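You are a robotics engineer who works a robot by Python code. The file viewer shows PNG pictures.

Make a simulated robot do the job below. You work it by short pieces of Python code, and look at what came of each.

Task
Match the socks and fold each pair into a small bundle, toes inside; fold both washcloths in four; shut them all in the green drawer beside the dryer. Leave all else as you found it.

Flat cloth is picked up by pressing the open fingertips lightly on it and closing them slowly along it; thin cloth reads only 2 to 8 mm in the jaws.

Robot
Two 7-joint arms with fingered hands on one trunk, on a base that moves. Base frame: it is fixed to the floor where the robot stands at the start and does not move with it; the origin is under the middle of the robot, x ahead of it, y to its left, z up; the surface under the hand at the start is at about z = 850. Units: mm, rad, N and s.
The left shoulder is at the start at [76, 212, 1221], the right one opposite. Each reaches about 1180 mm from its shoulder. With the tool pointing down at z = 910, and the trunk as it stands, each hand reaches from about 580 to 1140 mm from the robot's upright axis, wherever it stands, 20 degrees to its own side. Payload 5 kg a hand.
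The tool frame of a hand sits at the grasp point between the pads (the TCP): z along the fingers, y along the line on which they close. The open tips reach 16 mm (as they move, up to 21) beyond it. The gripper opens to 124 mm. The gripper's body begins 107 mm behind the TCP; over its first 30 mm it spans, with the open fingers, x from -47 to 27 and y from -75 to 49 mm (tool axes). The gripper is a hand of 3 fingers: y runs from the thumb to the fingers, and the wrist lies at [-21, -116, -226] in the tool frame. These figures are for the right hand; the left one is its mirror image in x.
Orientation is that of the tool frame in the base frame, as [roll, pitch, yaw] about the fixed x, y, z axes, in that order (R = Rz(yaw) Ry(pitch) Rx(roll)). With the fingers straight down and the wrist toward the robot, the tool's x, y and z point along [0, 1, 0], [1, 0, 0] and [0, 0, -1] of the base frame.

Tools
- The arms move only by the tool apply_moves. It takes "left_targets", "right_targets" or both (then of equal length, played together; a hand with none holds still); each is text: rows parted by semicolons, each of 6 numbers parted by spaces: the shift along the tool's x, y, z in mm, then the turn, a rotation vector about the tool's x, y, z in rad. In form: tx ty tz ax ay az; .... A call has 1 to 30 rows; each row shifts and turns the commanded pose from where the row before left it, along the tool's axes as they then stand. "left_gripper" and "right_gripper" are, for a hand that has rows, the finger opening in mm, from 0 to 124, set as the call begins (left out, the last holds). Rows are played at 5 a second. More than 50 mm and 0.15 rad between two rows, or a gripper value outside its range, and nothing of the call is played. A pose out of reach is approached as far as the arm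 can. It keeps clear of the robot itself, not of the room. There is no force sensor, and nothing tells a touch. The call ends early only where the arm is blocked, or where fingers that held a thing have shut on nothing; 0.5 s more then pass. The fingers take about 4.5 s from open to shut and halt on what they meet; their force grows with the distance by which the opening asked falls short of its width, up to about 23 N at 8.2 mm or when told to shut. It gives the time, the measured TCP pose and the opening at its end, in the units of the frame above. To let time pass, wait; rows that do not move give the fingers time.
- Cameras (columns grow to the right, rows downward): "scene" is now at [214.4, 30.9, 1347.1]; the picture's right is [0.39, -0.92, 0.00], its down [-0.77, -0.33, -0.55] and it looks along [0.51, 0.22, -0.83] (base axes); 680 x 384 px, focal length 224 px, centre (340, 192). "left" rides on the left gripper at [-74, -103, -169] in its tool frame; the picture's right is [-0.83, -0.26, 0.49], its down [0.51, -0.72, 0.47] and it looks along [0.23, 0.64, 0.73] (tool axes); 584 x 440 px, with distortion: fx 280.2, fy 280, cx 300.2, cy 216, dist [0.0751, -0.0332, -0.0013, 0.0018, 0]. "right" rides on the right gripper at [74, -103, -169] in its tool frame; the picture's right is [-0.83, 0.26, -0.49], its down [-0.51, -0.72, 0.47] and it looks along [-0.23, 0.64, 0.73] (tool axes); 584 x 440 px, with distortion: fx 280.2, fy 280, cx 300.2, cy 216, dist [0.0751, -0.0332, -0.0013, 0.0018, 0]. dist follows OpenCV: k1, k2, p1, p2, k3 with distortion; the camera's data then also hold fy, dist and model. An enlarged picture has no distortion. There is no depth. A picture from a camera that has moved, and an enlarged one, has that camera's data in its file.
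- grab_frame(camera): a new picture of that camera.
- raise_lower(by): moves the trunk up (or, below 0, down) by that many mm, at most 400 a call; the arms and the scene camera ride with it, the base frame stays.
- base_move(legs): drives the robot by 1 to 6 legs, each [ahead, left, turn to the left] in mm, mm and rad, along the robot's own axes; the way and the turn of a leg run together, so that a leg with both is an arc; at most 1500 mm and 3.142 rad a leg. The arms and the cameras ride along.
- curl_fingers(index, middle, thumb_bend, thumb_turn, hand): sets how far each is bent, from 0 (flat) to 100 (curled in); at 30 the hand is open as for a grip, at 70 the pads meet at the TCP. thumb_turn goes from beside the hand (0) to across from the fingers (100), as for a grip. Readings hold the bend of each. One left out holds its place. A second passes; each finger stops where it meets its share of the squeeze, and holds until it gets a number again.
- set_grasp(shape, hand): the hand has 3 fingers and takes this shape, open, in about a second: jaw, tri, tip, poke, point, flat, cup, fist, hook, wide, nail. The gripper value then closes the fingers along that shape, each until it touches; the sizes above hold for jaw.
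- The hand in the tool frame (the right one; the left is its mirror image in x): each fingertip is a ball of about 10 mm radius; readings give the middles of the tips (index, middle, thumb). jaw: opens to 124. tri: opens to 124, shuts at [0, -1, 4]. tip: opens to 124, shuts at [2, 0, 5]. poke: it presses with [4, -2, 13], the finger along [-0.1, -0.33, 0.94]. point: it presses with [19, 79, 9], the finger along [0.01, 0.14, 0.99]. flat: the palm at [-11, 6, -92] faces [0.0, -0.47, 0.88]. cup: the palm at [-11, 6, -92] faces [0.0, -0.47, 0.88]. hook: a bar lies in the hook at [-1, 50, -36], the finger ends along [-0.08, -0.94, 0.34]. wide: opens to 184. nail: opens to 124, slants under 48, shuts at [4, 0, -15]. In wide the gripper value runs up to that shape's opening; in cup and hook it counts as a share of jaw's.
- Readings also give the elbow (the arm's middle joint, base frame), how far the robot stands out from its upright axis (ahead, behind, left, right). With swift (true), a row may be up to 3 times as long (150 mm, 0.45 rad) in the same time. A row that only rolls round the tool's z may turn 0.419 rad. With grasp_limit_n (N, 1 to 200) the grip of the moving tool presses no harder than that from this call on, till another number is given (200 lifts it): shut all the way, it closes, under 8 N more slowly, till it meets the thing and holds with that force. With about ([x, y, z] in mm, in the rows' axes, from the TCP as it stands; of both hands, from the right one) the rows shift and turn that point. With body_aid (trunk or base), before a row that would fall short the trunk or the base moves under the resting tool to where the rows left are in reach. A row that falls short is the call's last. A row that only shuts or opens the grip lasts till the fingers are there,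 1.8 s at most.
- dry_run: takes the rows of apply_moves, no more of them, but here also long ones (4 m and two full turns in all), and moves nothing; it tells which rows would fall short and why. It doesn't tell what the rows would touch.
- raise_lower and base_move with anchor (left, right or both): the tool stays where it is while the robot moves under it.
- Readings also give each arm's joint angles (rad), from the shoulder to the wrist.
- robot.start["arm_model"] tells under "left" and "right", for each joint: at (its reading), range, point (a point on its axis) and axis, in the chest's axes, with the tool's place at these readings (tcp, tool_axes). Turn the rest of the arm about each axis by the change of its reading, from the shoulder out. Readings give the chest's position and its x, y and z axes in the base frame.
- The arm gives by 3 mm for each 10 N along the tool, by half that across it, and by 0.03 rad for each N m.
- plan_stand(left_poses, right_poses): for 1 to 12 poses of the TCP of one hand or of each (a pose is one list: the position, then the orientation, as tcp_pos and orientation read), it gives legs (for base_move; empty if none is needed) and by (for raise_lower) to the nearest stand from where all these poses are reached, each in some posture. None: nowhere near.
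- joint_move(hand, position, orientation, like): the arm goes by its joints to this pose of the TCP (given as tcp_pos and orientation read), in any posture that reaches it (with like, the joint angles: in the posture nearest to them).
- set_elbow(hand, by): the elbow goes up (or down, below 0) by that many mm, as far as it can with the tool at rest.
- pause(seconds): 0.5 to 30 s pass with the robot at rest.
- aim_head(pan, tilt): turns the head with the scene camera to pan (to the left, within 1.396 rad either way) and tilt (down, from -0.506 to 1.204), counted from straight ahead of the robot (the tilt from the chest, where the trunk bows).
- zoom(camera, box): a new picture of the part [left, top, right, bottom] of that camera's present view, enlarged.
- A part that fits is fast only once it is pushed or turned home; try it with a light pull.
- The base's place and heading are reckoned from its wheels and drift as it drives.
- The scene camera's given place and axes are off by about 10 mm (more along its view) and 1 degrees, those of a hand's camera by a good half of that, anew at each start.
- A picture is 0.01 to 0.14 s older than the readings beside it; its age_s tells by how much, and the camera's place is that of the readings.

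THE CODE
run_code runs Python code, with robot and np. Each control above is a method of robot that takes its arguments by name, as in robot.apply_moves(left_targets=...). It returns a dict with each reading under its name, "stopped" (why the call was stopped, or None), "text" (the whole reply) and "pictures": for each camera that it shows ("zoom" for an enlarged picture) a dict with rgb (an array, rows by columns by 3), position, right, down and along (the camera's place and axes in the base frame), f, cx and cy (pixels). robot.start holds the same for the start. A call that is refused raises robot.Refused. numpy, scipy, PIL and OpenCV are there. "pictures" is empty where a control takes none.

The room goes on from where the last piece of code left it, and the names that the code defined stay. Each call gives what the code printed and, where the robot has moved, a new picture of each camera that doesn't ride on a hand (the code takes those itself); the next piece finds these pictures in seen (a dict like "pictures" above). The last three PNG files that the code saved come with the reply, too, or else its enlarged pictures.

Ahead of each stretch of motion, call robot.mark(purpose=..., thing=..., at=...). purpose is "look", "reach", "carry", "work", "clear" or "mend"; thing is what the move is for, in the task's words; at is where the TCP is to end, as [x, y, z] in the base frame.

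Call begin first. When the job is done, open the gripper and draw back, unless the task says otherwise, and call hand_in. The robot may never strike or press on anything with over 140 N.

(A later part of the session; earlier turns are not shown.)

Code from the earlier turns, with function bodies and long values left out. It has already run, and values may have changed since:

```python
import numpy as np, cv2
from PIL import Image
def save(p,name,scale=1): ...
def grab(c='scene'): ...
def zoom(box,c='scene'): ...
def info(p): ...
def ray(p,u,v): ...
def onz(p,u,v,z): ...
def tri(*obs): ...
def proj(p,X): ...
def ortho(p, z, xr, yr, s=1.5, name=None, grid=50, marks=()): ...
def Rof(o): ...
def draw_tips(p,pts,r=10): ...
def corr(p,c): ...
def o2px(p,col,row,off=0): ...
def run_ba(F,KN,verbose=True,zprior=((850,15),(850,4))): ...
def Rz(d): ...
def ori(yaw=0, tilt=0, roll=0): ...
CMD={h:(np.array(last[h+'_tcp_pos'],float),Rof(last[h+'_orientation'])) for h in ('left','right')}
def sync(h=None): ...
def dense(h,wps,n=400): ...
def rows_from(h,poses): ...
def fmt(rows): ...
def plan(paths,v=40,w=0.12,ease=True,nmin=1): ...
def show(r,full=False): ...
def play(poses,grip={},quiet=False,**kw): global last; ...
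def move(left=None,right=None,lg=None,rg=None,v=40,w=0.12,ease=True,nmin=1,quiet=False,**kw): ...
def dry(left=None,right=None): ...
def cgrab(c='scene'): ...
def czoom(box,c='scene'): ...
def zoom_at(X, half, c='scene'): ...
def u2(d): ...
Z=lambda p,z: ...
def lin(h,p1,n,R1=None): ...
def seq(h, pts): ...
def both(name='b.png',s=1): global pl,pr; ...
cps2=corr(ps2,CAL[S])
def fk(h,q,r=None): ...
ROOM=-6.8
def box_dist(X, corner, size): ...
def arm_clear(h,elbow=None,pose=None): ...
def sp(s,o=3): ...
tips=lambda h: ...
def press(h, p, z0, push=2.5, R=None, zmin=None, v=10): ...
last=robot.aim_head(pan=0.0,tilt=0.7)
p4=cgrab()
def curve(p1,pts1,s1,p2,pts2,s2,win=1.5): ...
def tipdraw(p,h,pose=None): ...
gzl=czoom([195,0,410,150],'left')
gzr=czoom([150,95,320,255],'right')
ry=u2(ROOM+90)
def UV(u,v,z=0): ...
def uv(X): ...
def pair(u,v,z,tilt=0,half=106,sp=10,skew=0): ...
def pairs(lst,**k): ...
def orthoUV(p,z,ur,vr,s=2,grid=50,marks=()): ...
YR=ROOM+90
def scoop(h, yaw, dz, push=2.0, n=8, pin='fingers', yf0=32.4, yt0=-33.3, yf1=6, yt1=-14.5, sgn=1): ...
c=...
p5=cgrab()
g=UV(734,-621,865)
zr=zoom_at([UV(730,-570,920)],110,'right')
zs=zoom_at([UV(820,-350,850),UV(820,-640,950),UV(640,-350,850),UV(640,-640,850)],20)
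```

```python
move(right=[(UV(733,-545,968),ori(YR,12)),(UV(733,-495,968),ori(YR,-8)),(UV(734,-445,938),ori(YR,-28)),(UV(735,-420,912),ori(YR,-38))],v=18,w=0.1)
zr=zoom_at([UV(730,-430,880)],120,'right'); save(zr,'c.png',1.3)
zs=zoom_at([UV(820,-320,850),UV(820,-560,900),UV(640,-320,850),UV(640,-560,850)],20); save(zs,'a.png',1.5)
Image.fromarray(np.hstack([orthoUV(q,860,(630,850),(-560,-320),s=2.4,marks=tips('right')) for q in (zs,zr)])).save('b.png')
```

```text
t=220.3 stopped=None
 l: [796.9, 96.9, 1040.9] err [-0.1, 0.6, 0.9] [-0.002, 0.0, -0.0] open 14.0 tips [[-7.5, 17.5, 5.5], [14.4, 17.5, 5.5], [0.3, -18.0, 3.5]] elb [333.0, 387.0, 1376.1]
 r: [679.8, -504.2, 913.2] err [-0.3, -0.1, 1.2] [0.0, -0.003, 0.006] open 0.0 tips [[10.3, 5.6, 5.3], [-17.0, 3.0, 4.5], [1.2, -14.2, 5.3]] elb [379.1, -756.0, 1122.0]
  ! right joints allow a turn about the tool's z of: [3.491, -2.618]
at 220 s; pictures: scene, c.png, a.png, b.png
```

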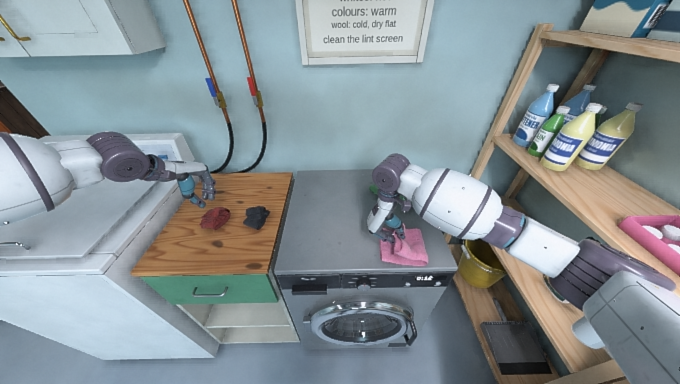

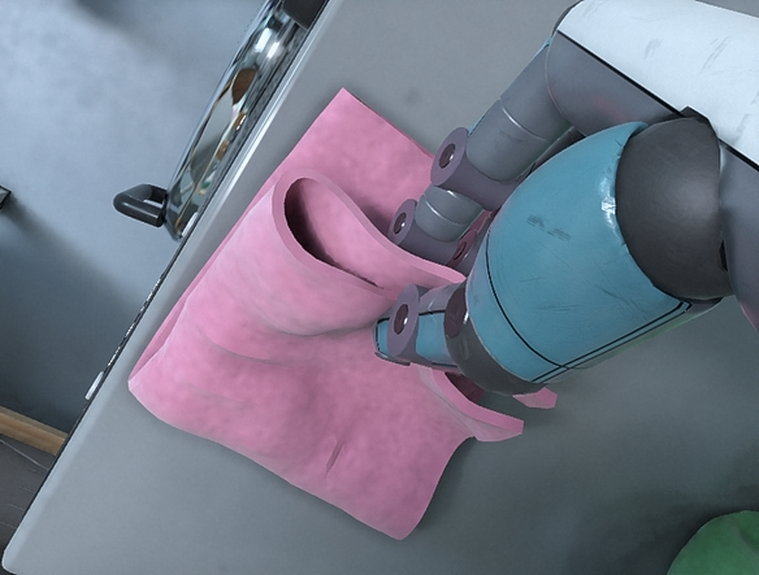

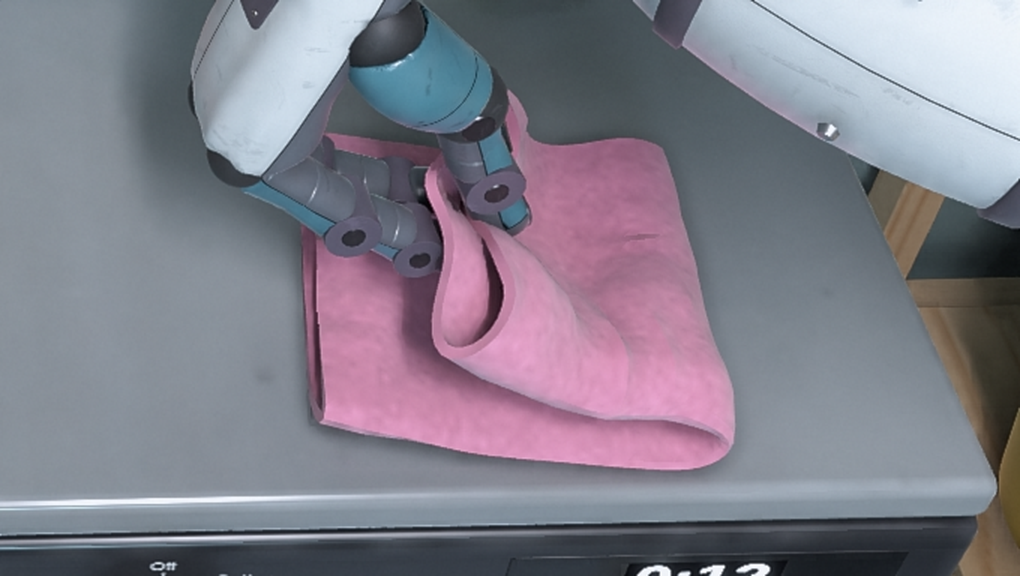

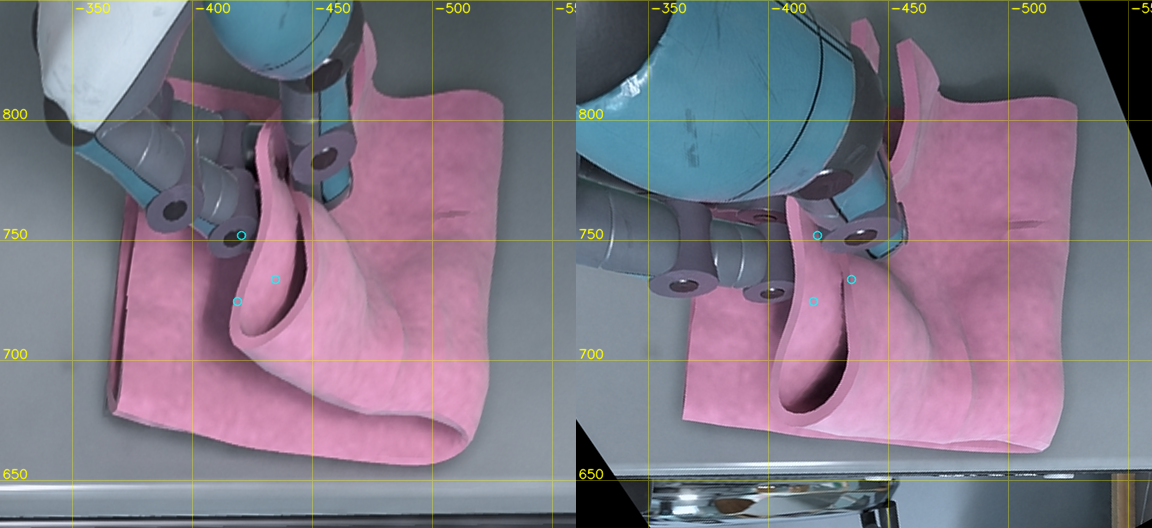

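```python
R1=[(UV(736,-403,900),ori(YR-2,-48)),(UV(738,-389,883),ori(YR-4,-56))]
r=dry(right=R1+[(UV(738,-345,895),ori(YR-4,-50))])
if 'every row' in r['text']:
    move(right=R1,v=12,w=0.08)
    zr=zoom_at([UV(730,-430,880)],120,'right'); save(zr,'c.png',1.3)
    zs=zoom_at([UV(820,-320,850),UV(820,-560,900),UV(640,-320,850),UV(640,-560,850)],20); save(zs,'a.png',1.5)
    Image.fromarray(np.hstack([orthoUV(q,865,(630,850),(-560,-320),s=2.4,marks=tips('right')) for q in (zs,zr)])).save('b.png')
```

```text
every row is in reach
right fingertips at the last pose, as now bent (base frame): [[682.0, -427.0, 888.0], [708.0, -434.0, 891.0], [688.0, -442.0, 904.0]]
t=221.8 stopped=None
 l: [796.4, 96.7, 1040.3] err [-0.6, 0.4, 0.3] [-0.001, -0.002, -0.0] open 14.0 tips [[-7.5, 17.5, 5.5], [14.4, 17.5, 5.5], [0.3, -18.0, 3.5]] elb [334.0, 385.9, 1376.8]
 r: [686.4, -473.2, 884.0] err [-0.3, 0.4, 1.0] [0.0, 0.0, 0.004] open 0.0 tips [[11.6, 5.1, 4.9], [-17.0, 3.0, 4.5], [1.2, -14.2, 5.3]] elb [437.2, -687.9, 1132.9]
  ! right joints allow a turn about the tool's z of: [1.396, -1.745]
at 222 s; pictures: scene, c.png, a.png, b.png
```

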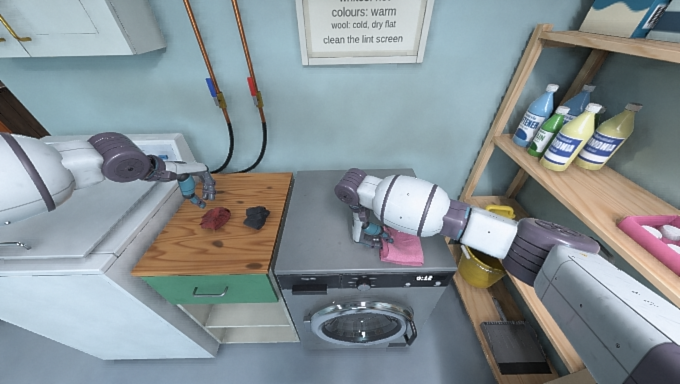

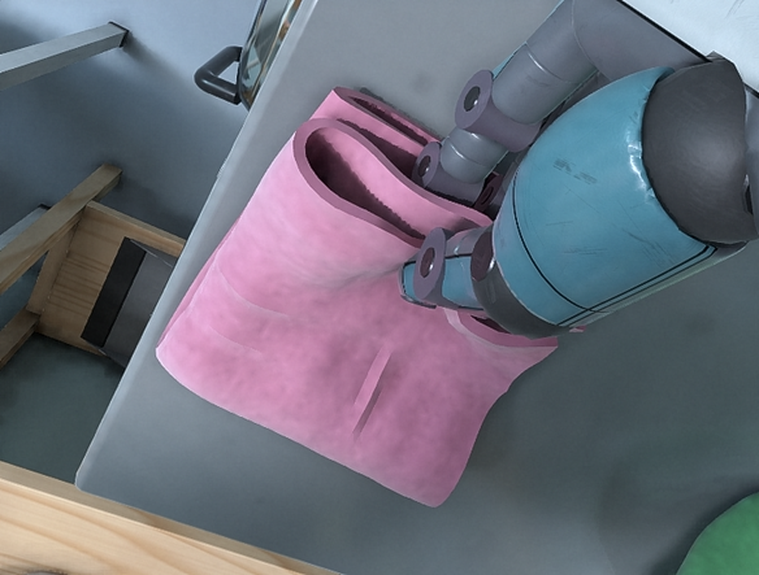

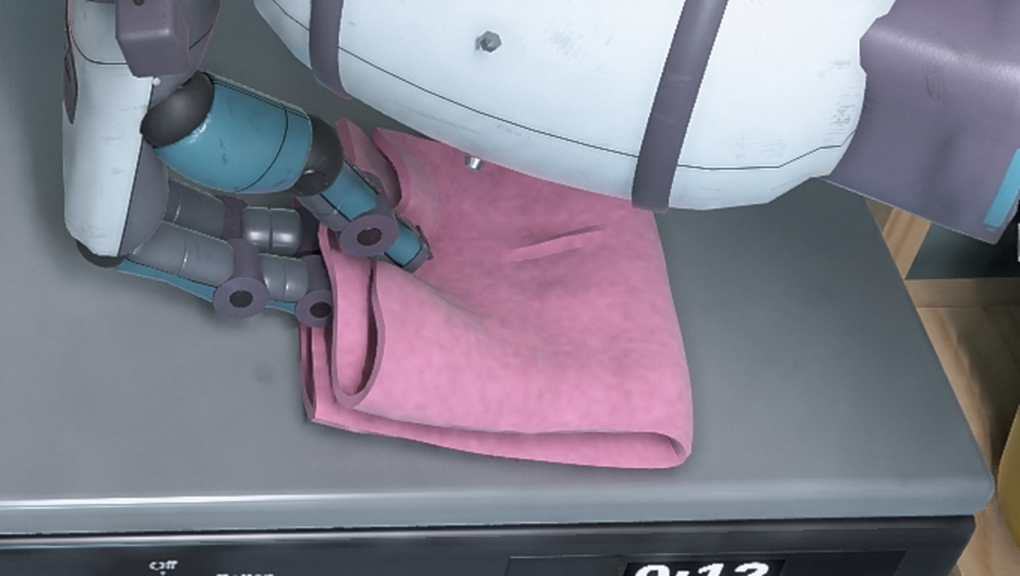

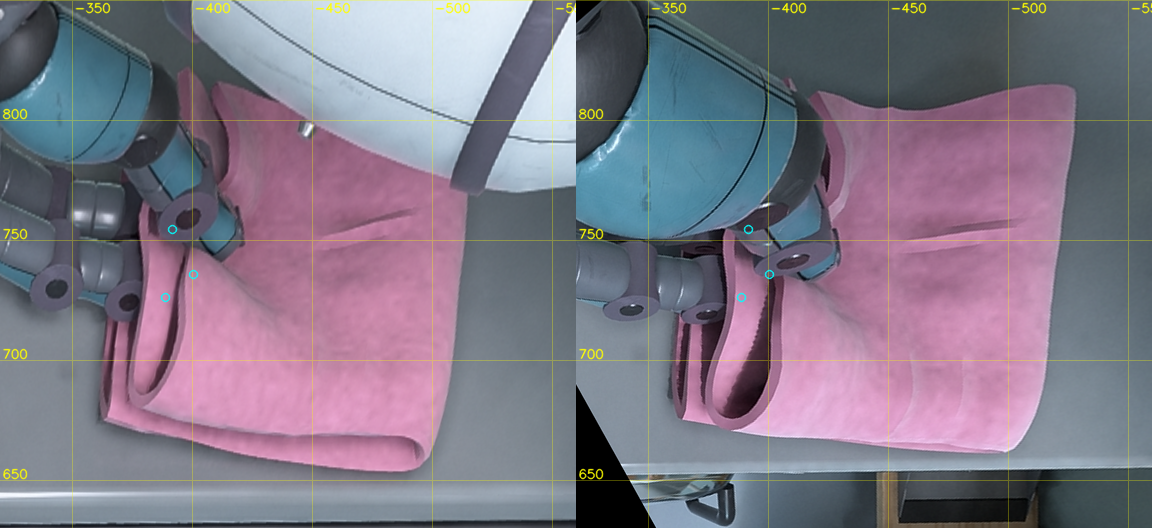

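```python
robot.mark(purpose='clear',thing='pink washcloth',at=UV(745,-330,945).tolist())
pe,Rt=CMD['right']; p1=pe-Rt[:,1]*5+[0,0,1]+4*ry
play({'right':seq('right',[(p1,3),(p1+22*ry+[0,0,2],2,ori(YR-4,-54)),(p1+44*ry+[0,0,12],2,ori(YR-4,-48)),(p1+52*ry+[0,0,55],3,ori(YR-4,-28))])},{'right':14})
zr=zoom_at([UV(730,-430,870)],130,'right'); save(zr,'c.png',1.3)
zs=zoom_at([UV(820,-320,850),UV(820,-560,900),UV(640,-320,850),UV(640,-560,850)],20); save(zs,'a.png',1.5)
Image.fromarray(np.hstack([orthoUV(q,865,(630,850),(-560,-320),s=2.4,marks=tips('right')) for q in (zs,zr)])).save('b.png')
```

```text
t=224.4 stopped=None
 l: [796.5, 96.9, 1040.6] err [-0.5, 0.6, 0.6] [-0.002, -0.002, -0.001] open 14.0 tips [[-7.5, 17.5, 5.5], [14.4, 17.5, 5.5], [0.3, -18.0, 3.5]] elb [333.1, 387.0, 1376.1]
 r: [691.7, -420.3, 943.4] err [-1.2, 0.5, 0.3] [-0.003, 0.001, 0.003] open 16.2 tips [[9.2, 17.0, 5.4], [-16.3, 17.5, 5.1], [-0.8, -17.9, 2.4]] elb [408.1, -737.9, 1143.9]
  ! right joints allow a turn about the tool's z of: [1.745, -2.618]
at 224 s; pictures: scene, c.png, a.png, b.png
```

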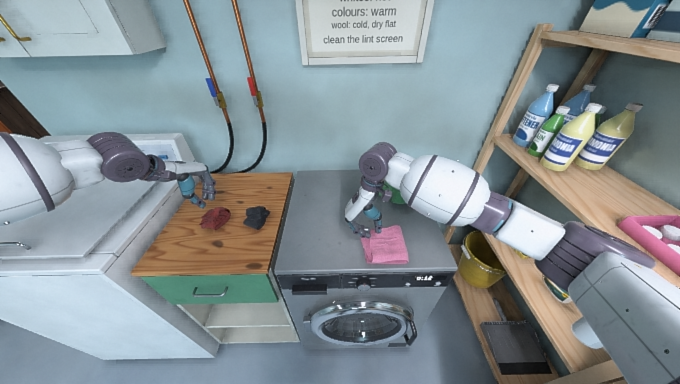

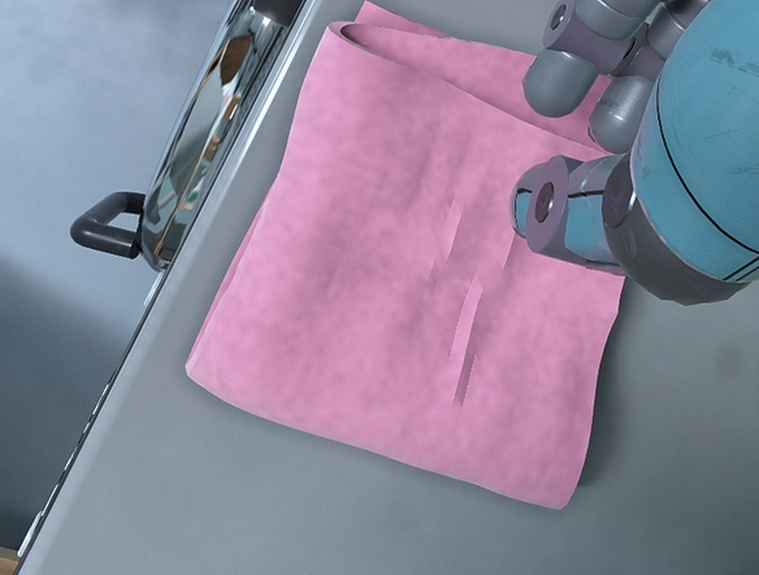

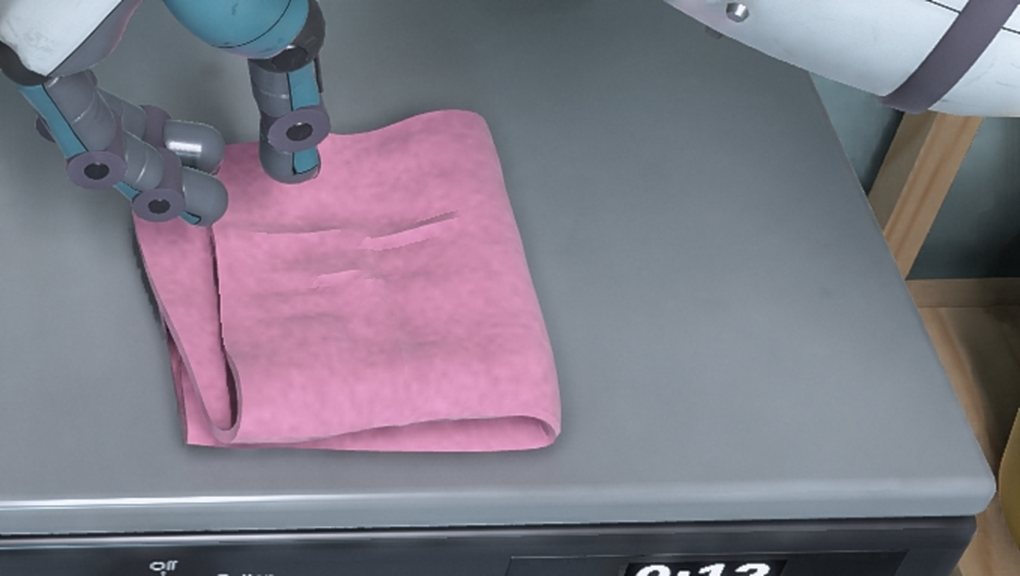

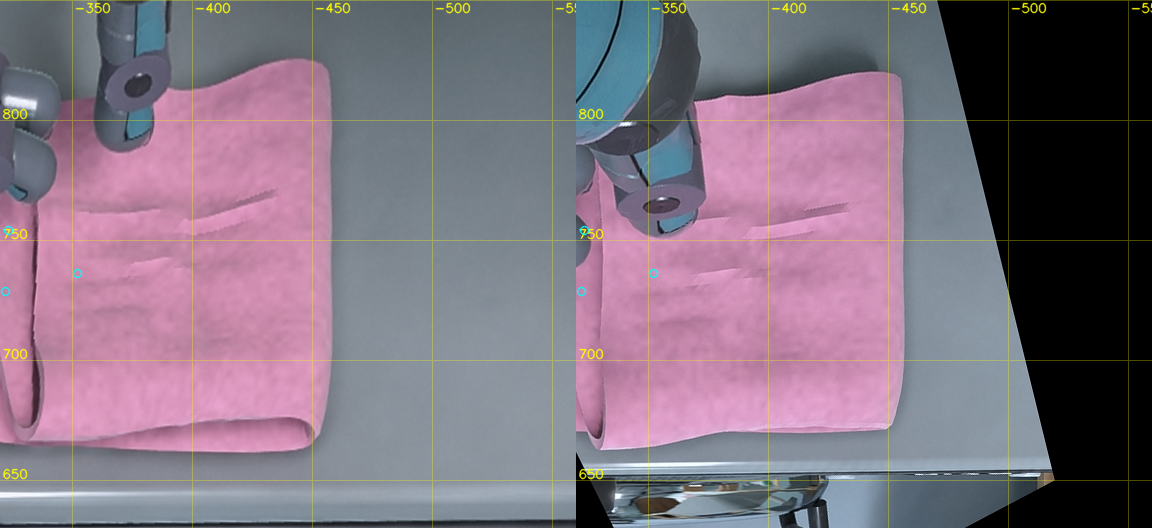

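```python
g=UV(738,-392)
robot.mark(purpose='carry',thing='folded pink washcloth aside',at=UV(752,-135,884).tolist())
move(right=[(UV(738,-375,925),ori(YR,-10)),(Z(g,896),ori(YR,0.8))],rg=62,v=9,w=0.07,quiet=True)
zm=press('right',g,883,zmin=875)
zz=zm-1.6
move(right=[(UV(752,-135,zz),None)],v=26)
move(right=[(UV(752,-135,915),None)],v=16,quiet=True)
sync('right') if last['stopped'] else None
robot.mark(purpose='reach',thing='green washcloth',at=[900,-660,900])
move(right=[(UV(800,-300,990),ori(55,0)),(UV(880,-640,1000),ori(35,0))],rg=40,w=0.13)
print(arm_clear('right'))
zs=zoom_at([UV(840,-20,850),UV(840,-240,900),UV(640,-20,850),UV(640,-240,850)],20); save(zs,'a.png',1.5)
gs=zoom_at([UV(1130,-360,880),UV(1130,-600,880),UV(940,-360,850),UV(940,-600,850)],15); save(gs,'b.png',2)
both('c.png')
```

```text
z cmd 883 meas 883.7
 z cmd 880.5 meas 882.3
t=231.2 stopped=None
 l: [796.9, 96.7, 1041.0] err [-0.1, 0.4, 1.0] [-0.002, 0.0, -0.0] open 14.0 tips [[-7.5, 17.5, 5.5], [14.4, 17.5, 5.5], [0.3, -18.0, 3.5]] elb [333.0, 385.9, 1376.9]
 r: [730.9, -222.7, 883.1] err [0.2, 0.4, 2.4] [-0.002, 0.001, 0.002] open 62.2 tips [[8.1, 41.2, 4.9], [-16.1, 40.4, 4.1], [0.3, -42.1, 4.6]] elb [417.0, -646.9, 1067.9]
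  ! right joints allow a turn about the tool's z of: [2.269, -2.443]
t=236.2 stopped=None
 l: [797.1, 97.0, 1040.8] err [0.1, 0.7, 0.8] [-0.002, -0.002, -0.001] open 14.0 tips [[-7.5, 17.5, 5.5], [14.4, 17.5, 5.5], [0.3, -18.0, 3.5]] elb [333.2, 387.1, 1376.0]
 r: [798.0, -739.2, 1000.1] err [-0.0, 0.5, 0.1] [0.003, 0.002, 0.002] open 41.5 tips [[7.5, 29.9, 5.1], [-16.4, 30.9, 5.2], [0.1, -30.6, 3.2]] elb [278.2, -858.9, 1171.1]
  ! right joints allow a turn about the tool's z of: [3.316, -2.443]
{'washer': 1176, 'cab': 771, 'dryer': 306, 'sink': 213, 'shelf': 94}
at 236 s; pictures: scene, a.png, b.png, c.png
```

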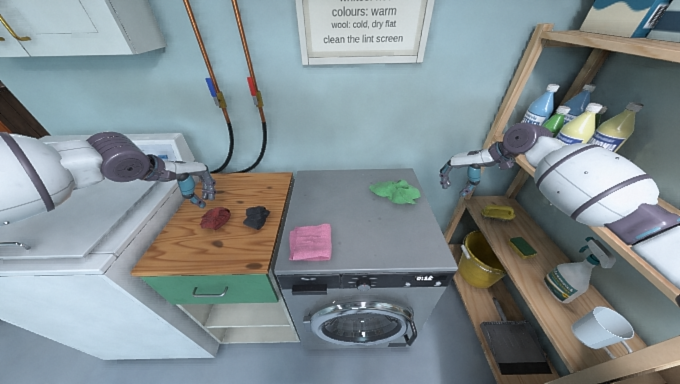

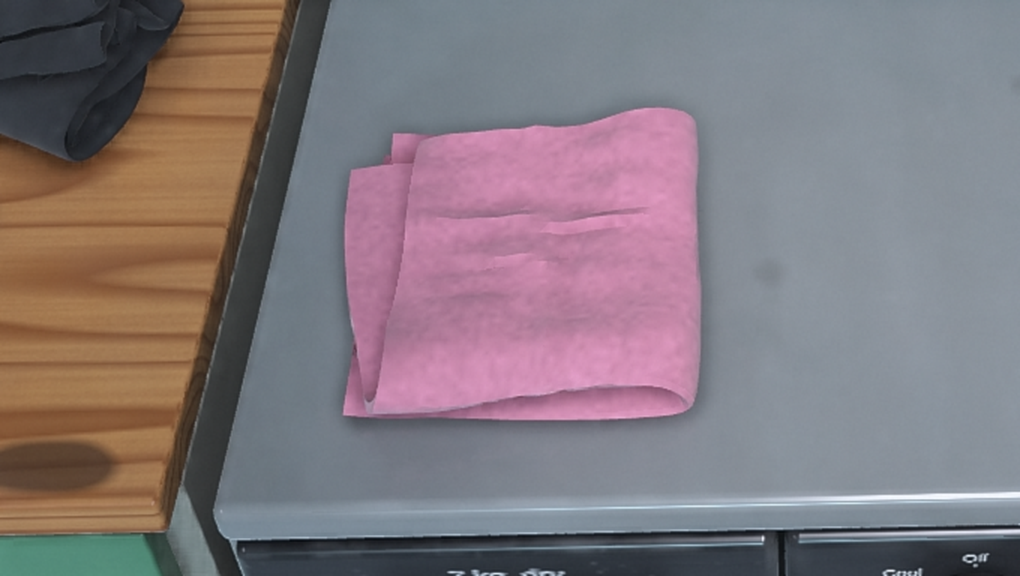

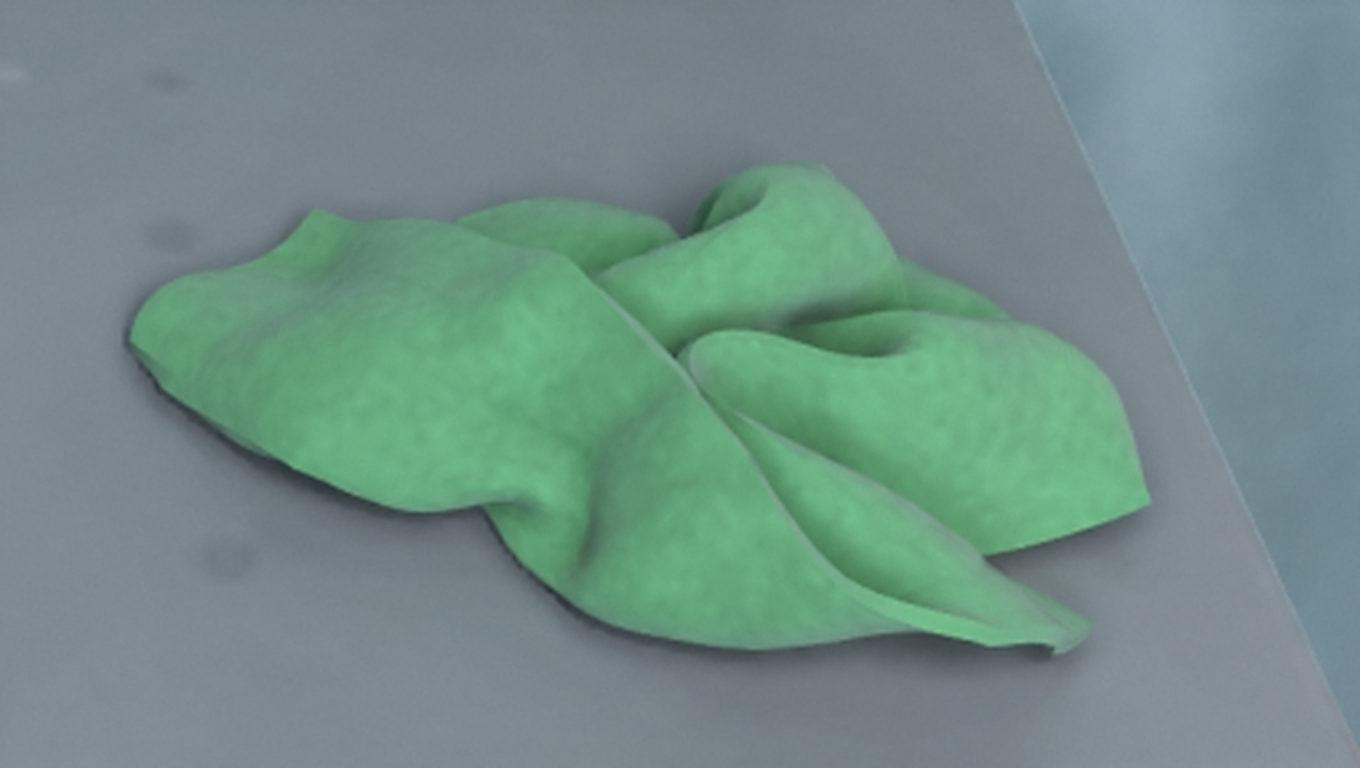

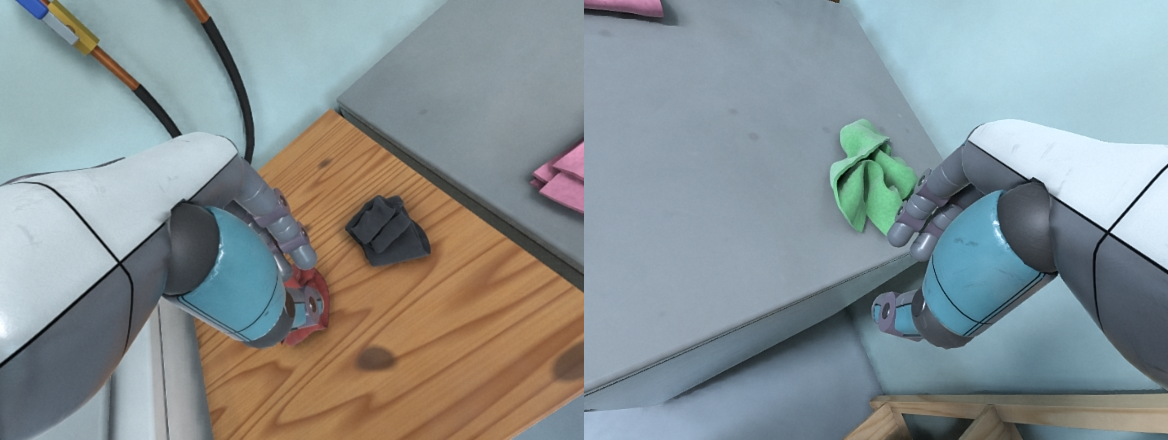

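```python
save(gzl,'a.png',2); save(gzr,'b.png',2)
gr2=czoom([230,105,350,245],'right'); save(gr2,'c.png',2)
```

```text
at 236 s; pictures: a.png, b.png, c.png
```

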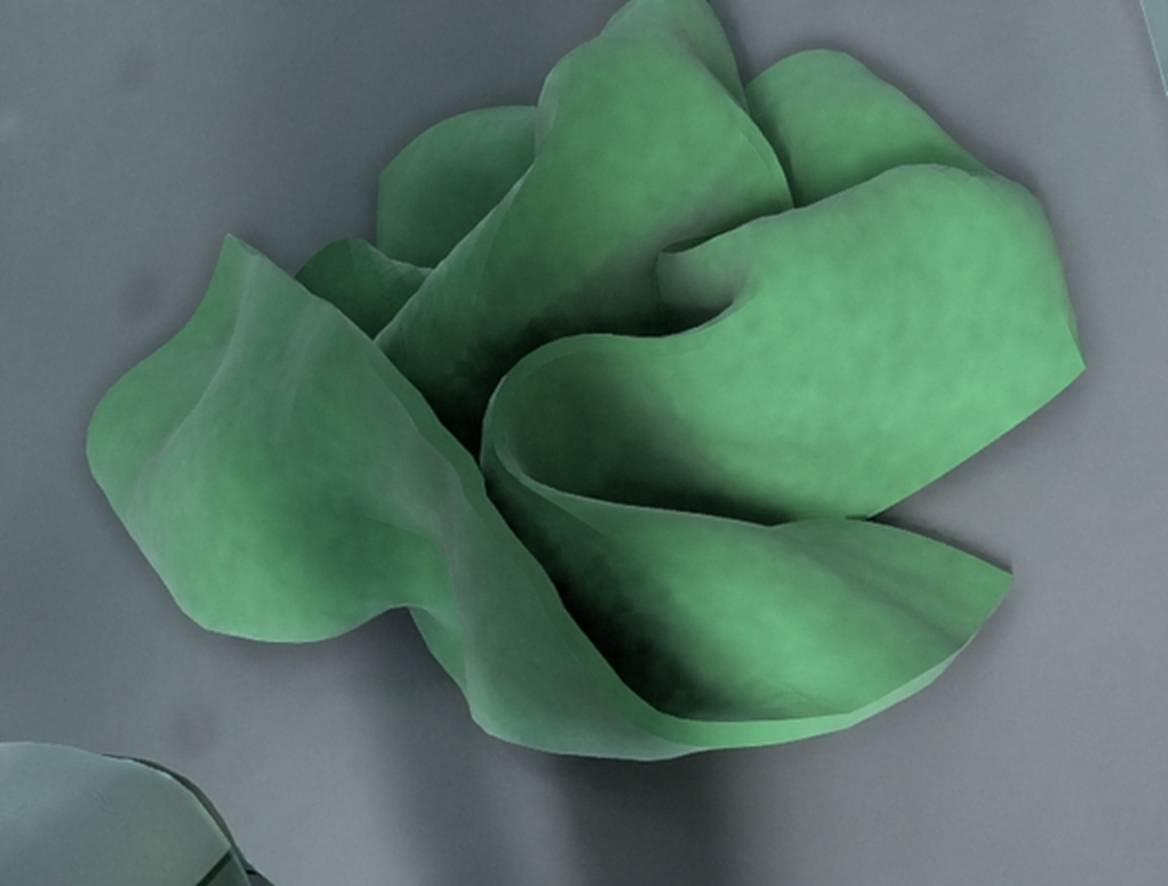

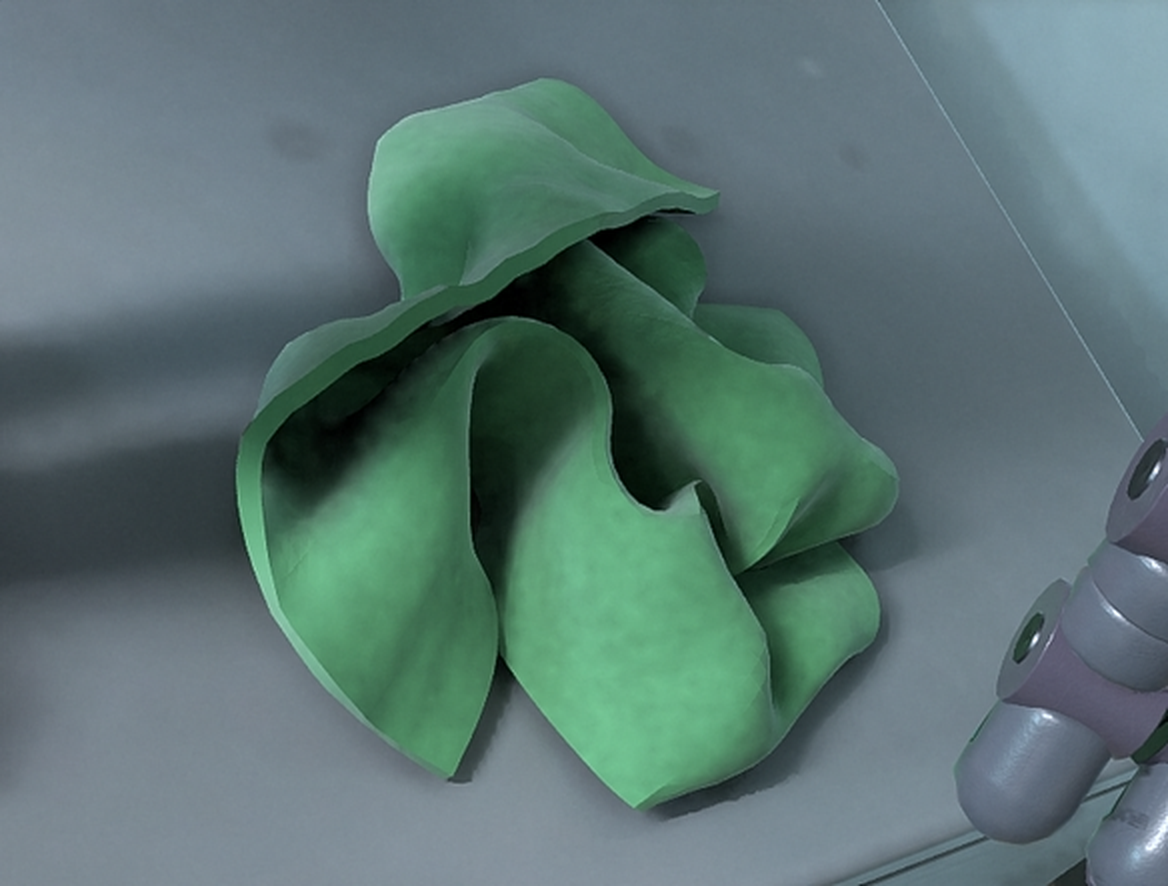

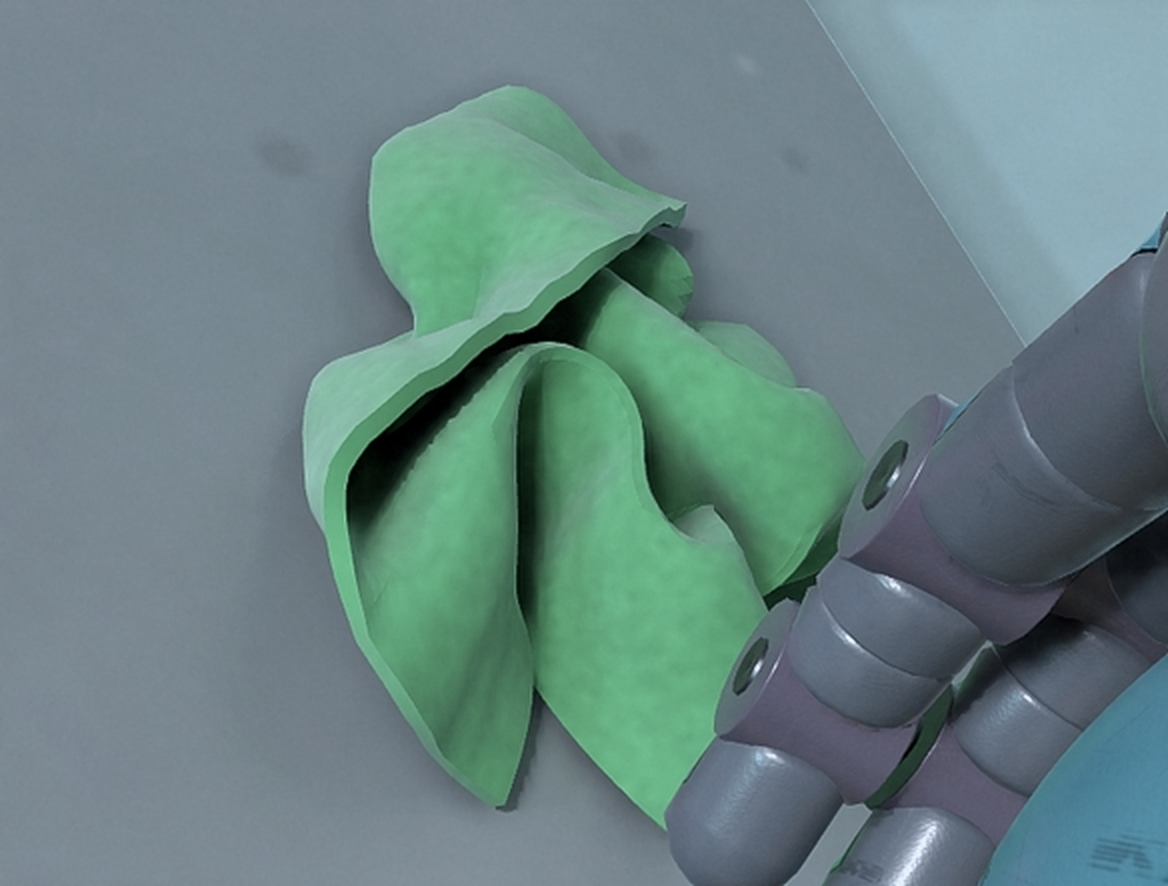

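```python
X,e=tri((gzl,229/2,235/2),(gzr,718/2,200/2),(gr2,685/2,210/2),(gs,315/2,211/2)); print('G1',uv(X),e)
X,e=tri((gzl,1012/2,574/2),(gzr,452/2,778/2),(gr2,503/2,805/2),(gs,1088/2,630/2)); print('G2',uv(X),e)
X,e=tri((gzl,1085/2,368/2),(gzr,638/2,806/2),(gs,1149/2,502/2)); print('G3',uv(X),e)
import io,contextlib
def cq(*a):
    with contextlib.redirect_stdout(io.StringIO()): c=curve(*a)
    print([uv(x).tolist() for x in c]); return c
print('edge G2->G1'); cq(gr2,[(497,803),(430,740),(360,640),(335,540),(340,465),(410,395),(520,320),(610,250),(683,213)],2,gzl,[(1012,574),(945,668),(850,720),(720,735),(650,722),(560,605),(480,480),(380,345),(229,235)],2,1.5)
print('edge G2->in'); cq(gr2,[(508,803),(530,700),(520,600),(518,450)],2,gzl,[(1012,574),(880,520),(770,525),(560,495)],2,1.0)
print('G1 other edge'); cq(gr2,[(685,205),(620,175),(565,115),(510,88)],2,gzl,[(229,235),(200,310),(125,375),(88,445)],2,1.0);
```

```text
G1 [1093.3 -411.4  867.6] [1.3, 0.3, 0.7, 0.9]
G2 [ 957.6 -559.4  858. ] [1.1, 1.6, 1.3, 2.2]
G3 [ 989.3 -579.6  865.4] [2.0, 2.9, 1.7]
edge G2->G1
[[955.5, -558.9, 860.8], [936.0, -547.9, 878.7], [921.4, -530.4, 894.1], [914.2, -518.2, 912.2], [936.0, -491.2, 892.2], [951.4, -483.9, 903.2], [982.3, -472.2, 908.9], [1017.1, -455.4, 908.7], [1101.2, -406.7, 859.4]]
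edge G2->in
[[978.3, -551.0, 832.0], [976.5, -537.5, 858.7], [1044.4, -480.4, 785.2], [1004.8, -475.7, 861.0]]
G1 other edge
[[1092.9, -410.9, 867.9], [1072.1, -403.3, 872.3], [1062.6, -384.3, 874.3], [1057.3, -367.7, 866.5]]
at 236 s; pictures: none, as the robot has not moved
```

```python
cq(gr2,[(497,800),(465,775),(430,740),(395,690),(360,640),(335,540),(340,465),(410,395),(520,320),(610,250),(683,213)],2,gs,[(1085,632),(1040,638),(1000,637),(950,627),(900,612),(840,575),(770,480),(690,370),(560,255),(440,222),(315,211)],2,2.0)
cq(gzr,[(452,775),(410,745),(365,712),(320,665),(280,612),(250,520),(255,440),(330,370),(450,300),(590,230),(718,200)],2,gs,[(1085,632),(1040,638),(1000,637),(950,627),(900,612),(840,575),(770,480),(690,370),(560,255),(440,222),(315,211)],2,2.0)
cq(gr2,[(508,803),(522,750),(530,700),(520,600),(518,450)],2,gs,[(1088,622),(1040,595),(985,558),(900,495),(790,440)],2,1.0);
```

```text
[[967.9, -553.2, 843.8], [955.2, -549.5, 855.7], [944.4, -543.3, 865.9], [937.5, -533.5, 872.9], [929.3, -525.0, 881.9], [929.0, -506.3, 889.6], [932.8, -494.1, 897.3], [950.6, -484.6, 904.2], [982.0, -472.6, 909.6], [1016.8, -455.5, 909.1], [1084.2, -418.7, 874.6]]
[[963.5, -554.2, 847.9], [953.9, -548.6, 857.0], [944.2, -542.7, 866.1], [936.6, -533.8, 873.5], [930.4, -524.4, 881.2], [928.9, -507.5, 888.8], [932.8, -494.6, 896.6], [949.5, -484.9, 904.1], [977.6, -473.8, 909.6], [1019.1, -455.2, 908.3], [1091.3, -413.8, 870.0]]
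[[961.2, -558.5, 857.2], [968.6, -548.8, 859.8], [972.9, -539.9, 864.6], [971.0, -522.9, 880.0], [977.4, -495.1, 894.3]]
at 236 s; pictures: none, as the robot has not moved
```

```python
yG=ROOM+28; RG=ori(yG,0); PG=UV(934,-528,872)+1.5*RG[:,1]
robot.mark(purpose='reach',thing='corner of the green washcloth',at=PG.tolist())
move(right=[(Z(PG+[-20,-30,0],965),ori(yG+4)),(Z(PG,922),RG)],rg=17,v=25)
zr=zoom_at([PG],70,'right'); zs=zoom_at([PG],80)
Image.fromarray(tipdraw(zr,'right',(PG,RG))).resize((876,660)).save('a.png'); Image.fromarray(tipdraw(zs,'right',(PG,RG))).resize((1020,576)).save('b.png')
```

```text
t=238.1 stopped=None
 l: [797.1, 96.9, 1041.0] err [0.1, 0.6, 1.0] [-0.002, -0.001, 0.001] open 14.0 tips [[-7.5, 17.5, 5.5], [14.4, 17.5, 5.5], [0.3, -18.0, 3.5]] elb [333.0, 386.2, 1377.8]
 r: [866.7, -633.6, 922.7] err [0.4, 0.7, 0.7] [-0.001, 0.002, 0.002] open 18.5 tips [[8.0, 16.7, 5.2], [-16.2, 17.6, 5.3], [-0.5, -20.0, 3.0]] elb [336.0, -796.9, 1126.8]
  ! right joints allow a turn about the tool's z of: [2.094, -1.571]
at 238 s; pictures: scene, a.png, b.png
```

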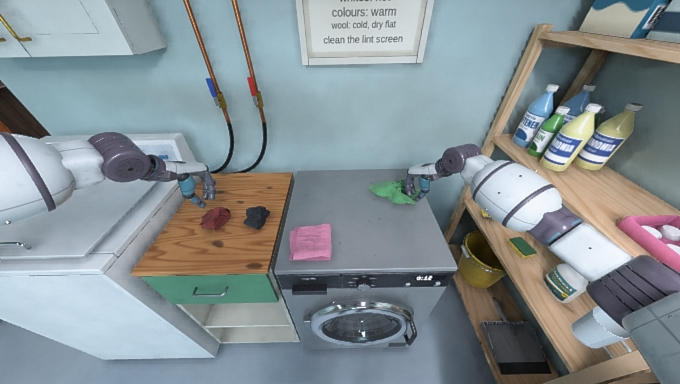

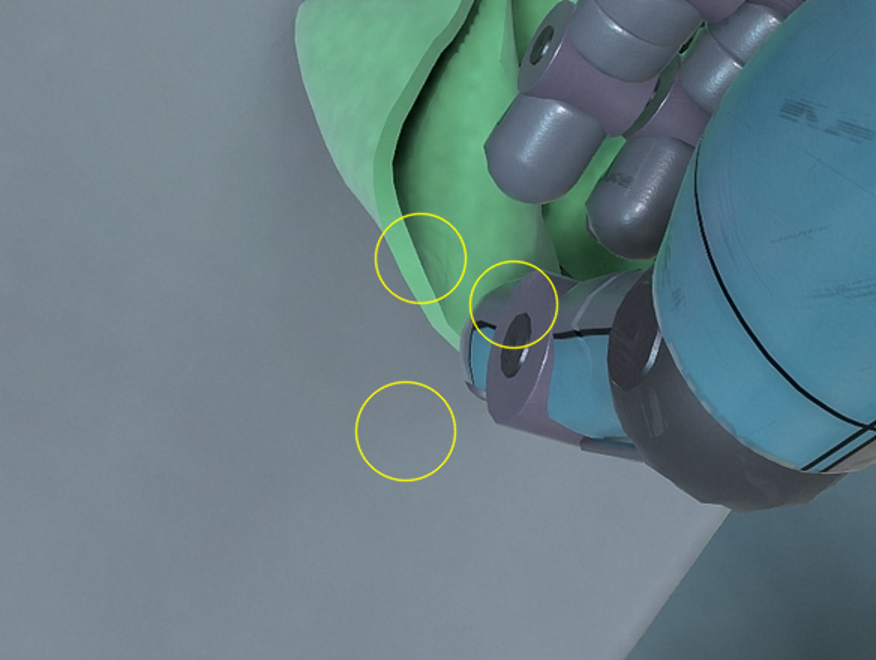

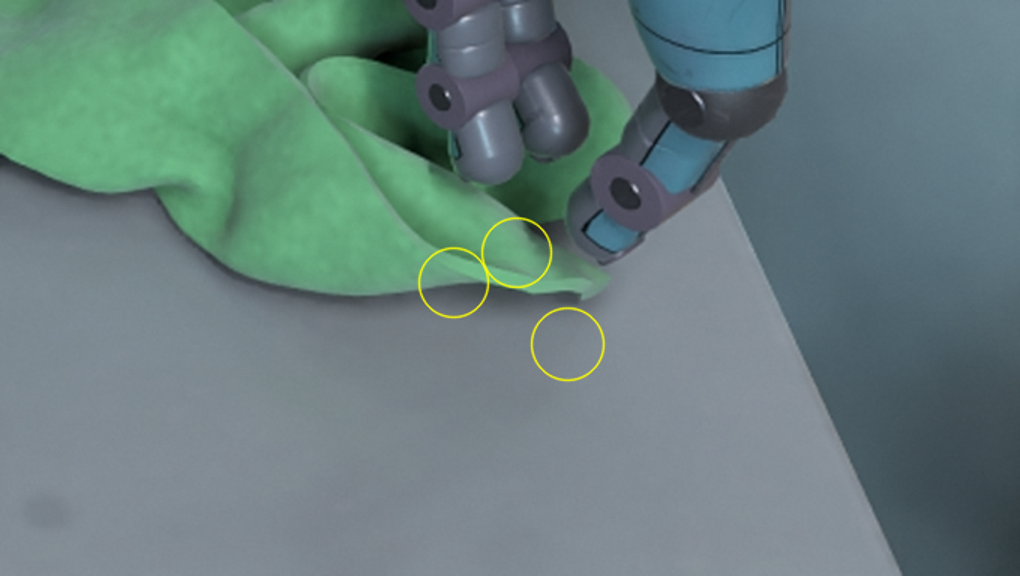

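```python
PG2=PG+3*RG[:,1]
move(right=[(Z(PG2,895),None),(Z(PG2,873),None)],v=14)
play({'right':seq('right',[(Z(PG2-7*RG[:,1],872),3),(Z(PG2-7*RG[:,1],872),2)])},{'right':0})
zr=zoom_at([PG],60,'right'); save(zr,'a.png',1.3)
robot.mark(purpose='work',thing='spread the green washcloth',at=UV(800,-460,1215).tolist())
move(right=[(Z(PG2+[-8,0,0],905),None),(UV(905,-520,960),ori(ROOM+20,0,-6))],v=20)
zr=zoom_at([UV(930,-500,920)],110,'right'); save(zr,'b.png',1.3)
zs=zoom_at([UV(1100,-360,880),UV(900,-600,980),UV(900,-360,850),UV(900,-600,850)],15); save(zs,'c.png',1.5)
```

```text
t=239.5 stopped=None
 l: [797.0, 97.0, 1040.9] err [-0.0, 0.7, 0.9] [-0.002, -0.002, -0.001] open 14.0 tips [[-7.5, 17.5, 5.5], [14.4, 17.5, 5.5], [0.3, -18.0, 3.5]] elb [333.0, 386.2, 1377.8]
 r: [869.2, -632.8, 873.3] err [0.1, 0.4, 0.3] [-0.002, 0.002, -0.0] open 18.5 tips [[7.7, 17.7, 5.4], [-16.2, 17.6, 5.3], [-0.1, -20.5, 4.4]] elb [334.9, -784.1, 1108.1]
  ! right joints allow a turn about the tool's z of: [2.793, -1.396]
t=241.0 stopped=None
 l: [796.8, 97.0, 1040.6] err [-0.2, 0.7, 0.6] [-0.002, -0.002, -0.0] open 14.0 tips [[-7.5, 17.5, 5.5], [14.4, 17.5, 5.5], [0.3, -18.0, 3.5]] elb [334.1, 386.0, 1378.2]
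 r: [863.1, -635.3, 873.9] err [0.5, 0.5, 1.9] [-0.002, 0.002, -0.0] open 0.0 tips [[8.1, 7.6, 5.7], [-16.0, 3.0, 5.0], [-0.7, -8.5, 4.6]] elb [329.1, -788.9, 1106.9]
  ! right joints allow a turn about the tool's z of: [2.967, -1.396]
t=243.0 stopped=None
 l: [797.1, 96.9, 1040.7] err [0.1, 0.6, 0.7] [-0.0, -0.002, -0.0] open 14.0 tips [[-7.5, 17.5, 5.5], [14.4, 17.5, 5.5], [0.3, -18.0, 3.5]] elb [333.0, 386.0, 1376.9]
 r: [837.8, -622.7, 960.6] err [0.7, 0.8, 0.6] [-0.006, -0.0, 0.0] open 0.0 tips [[11.1, 5.9, 5.1], [-17.2, 6.2, 4.3], [-2.8, -5.7, 0.8]] elb [317.1, -816.2, 1134.0]
  ! right joints allow a turn about the tool's z of: [1.571, -2.967]
at 243 s; pictures: scene, a.png, b.png, c.png
```

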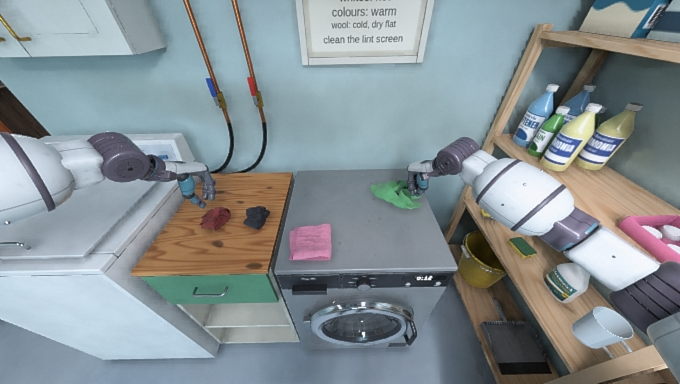

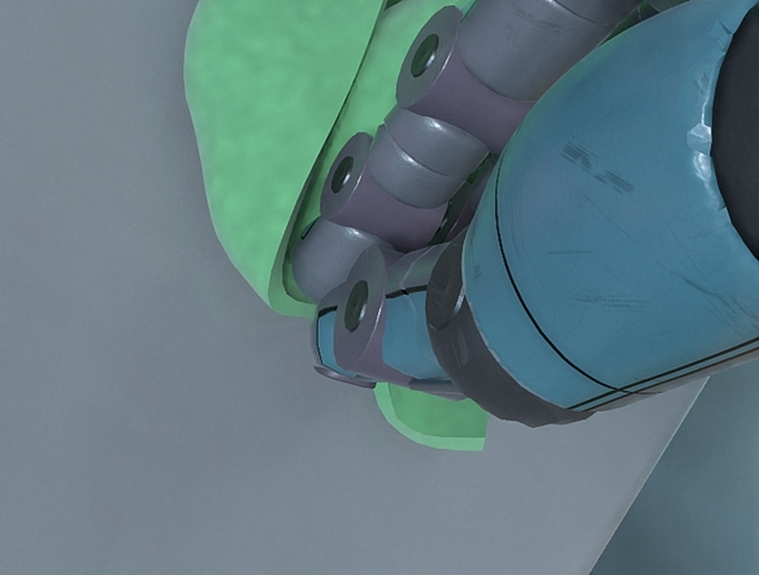

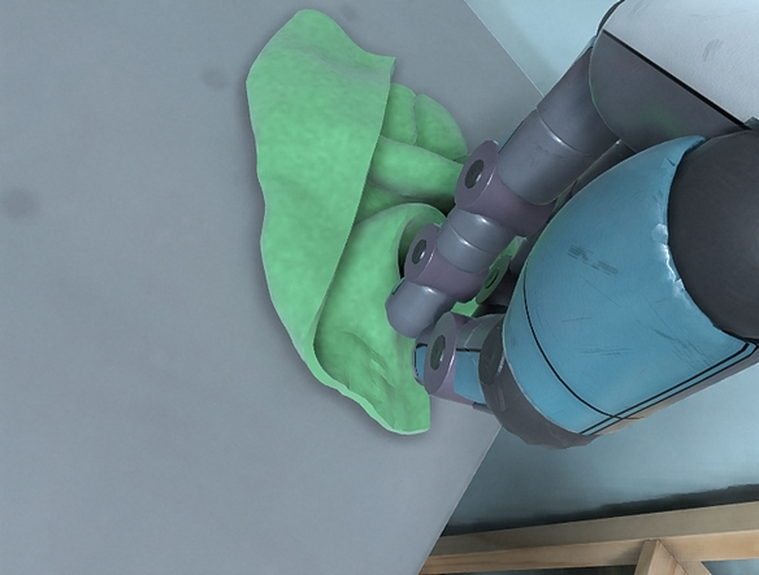

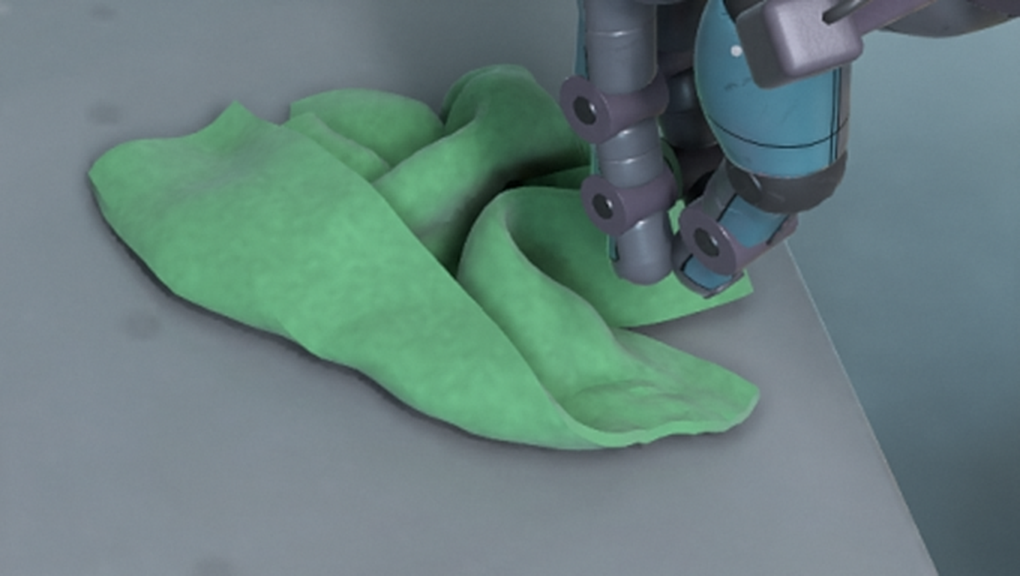

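```python
X,e=tri((zs,757/1.5,392/1.5),(zr,428/1.3,430/1.3)); print('G2',uv(X),e)
cq(zr,[(428,430),(395,430),(360,402),(325,378),(315,345),(330,285),(355,215),(378,130),(395,58)],1.3,zs,[(757,395),(725,428),(680,432),(630,440),(570,420),(510,345),(440,265),(370,185),(300,135),(238,102)],1.5,2.0)
zr2=zoom_at([UV(930,-520,860)],75,'right'); save(zr2,'a.png',1.5)
Image.fromarray(np.hstack([orthoUV(q,860,(860,1060),(-620,-420),s=3,grid=20) for q in (zs,zr)])).save('b.png')
```

```text
G2 [ 952.3 -576.2  851.3] [1.4, 1.4]
[[963.2, -581.3, 835.4], [943.9, -564.4, 843.0], [937.2, -541.3, 846.5], [920.8, -517.5, 864.9], [923.1, -503.5, 872.2], [938.8, -488.2, 886.2], [970.2, -472.9, 890.9], [1005.2, -449.5, 902.4], [1074.1, -421.5, 882.7]]
at 243 s; pictures: a.png, b.png
```

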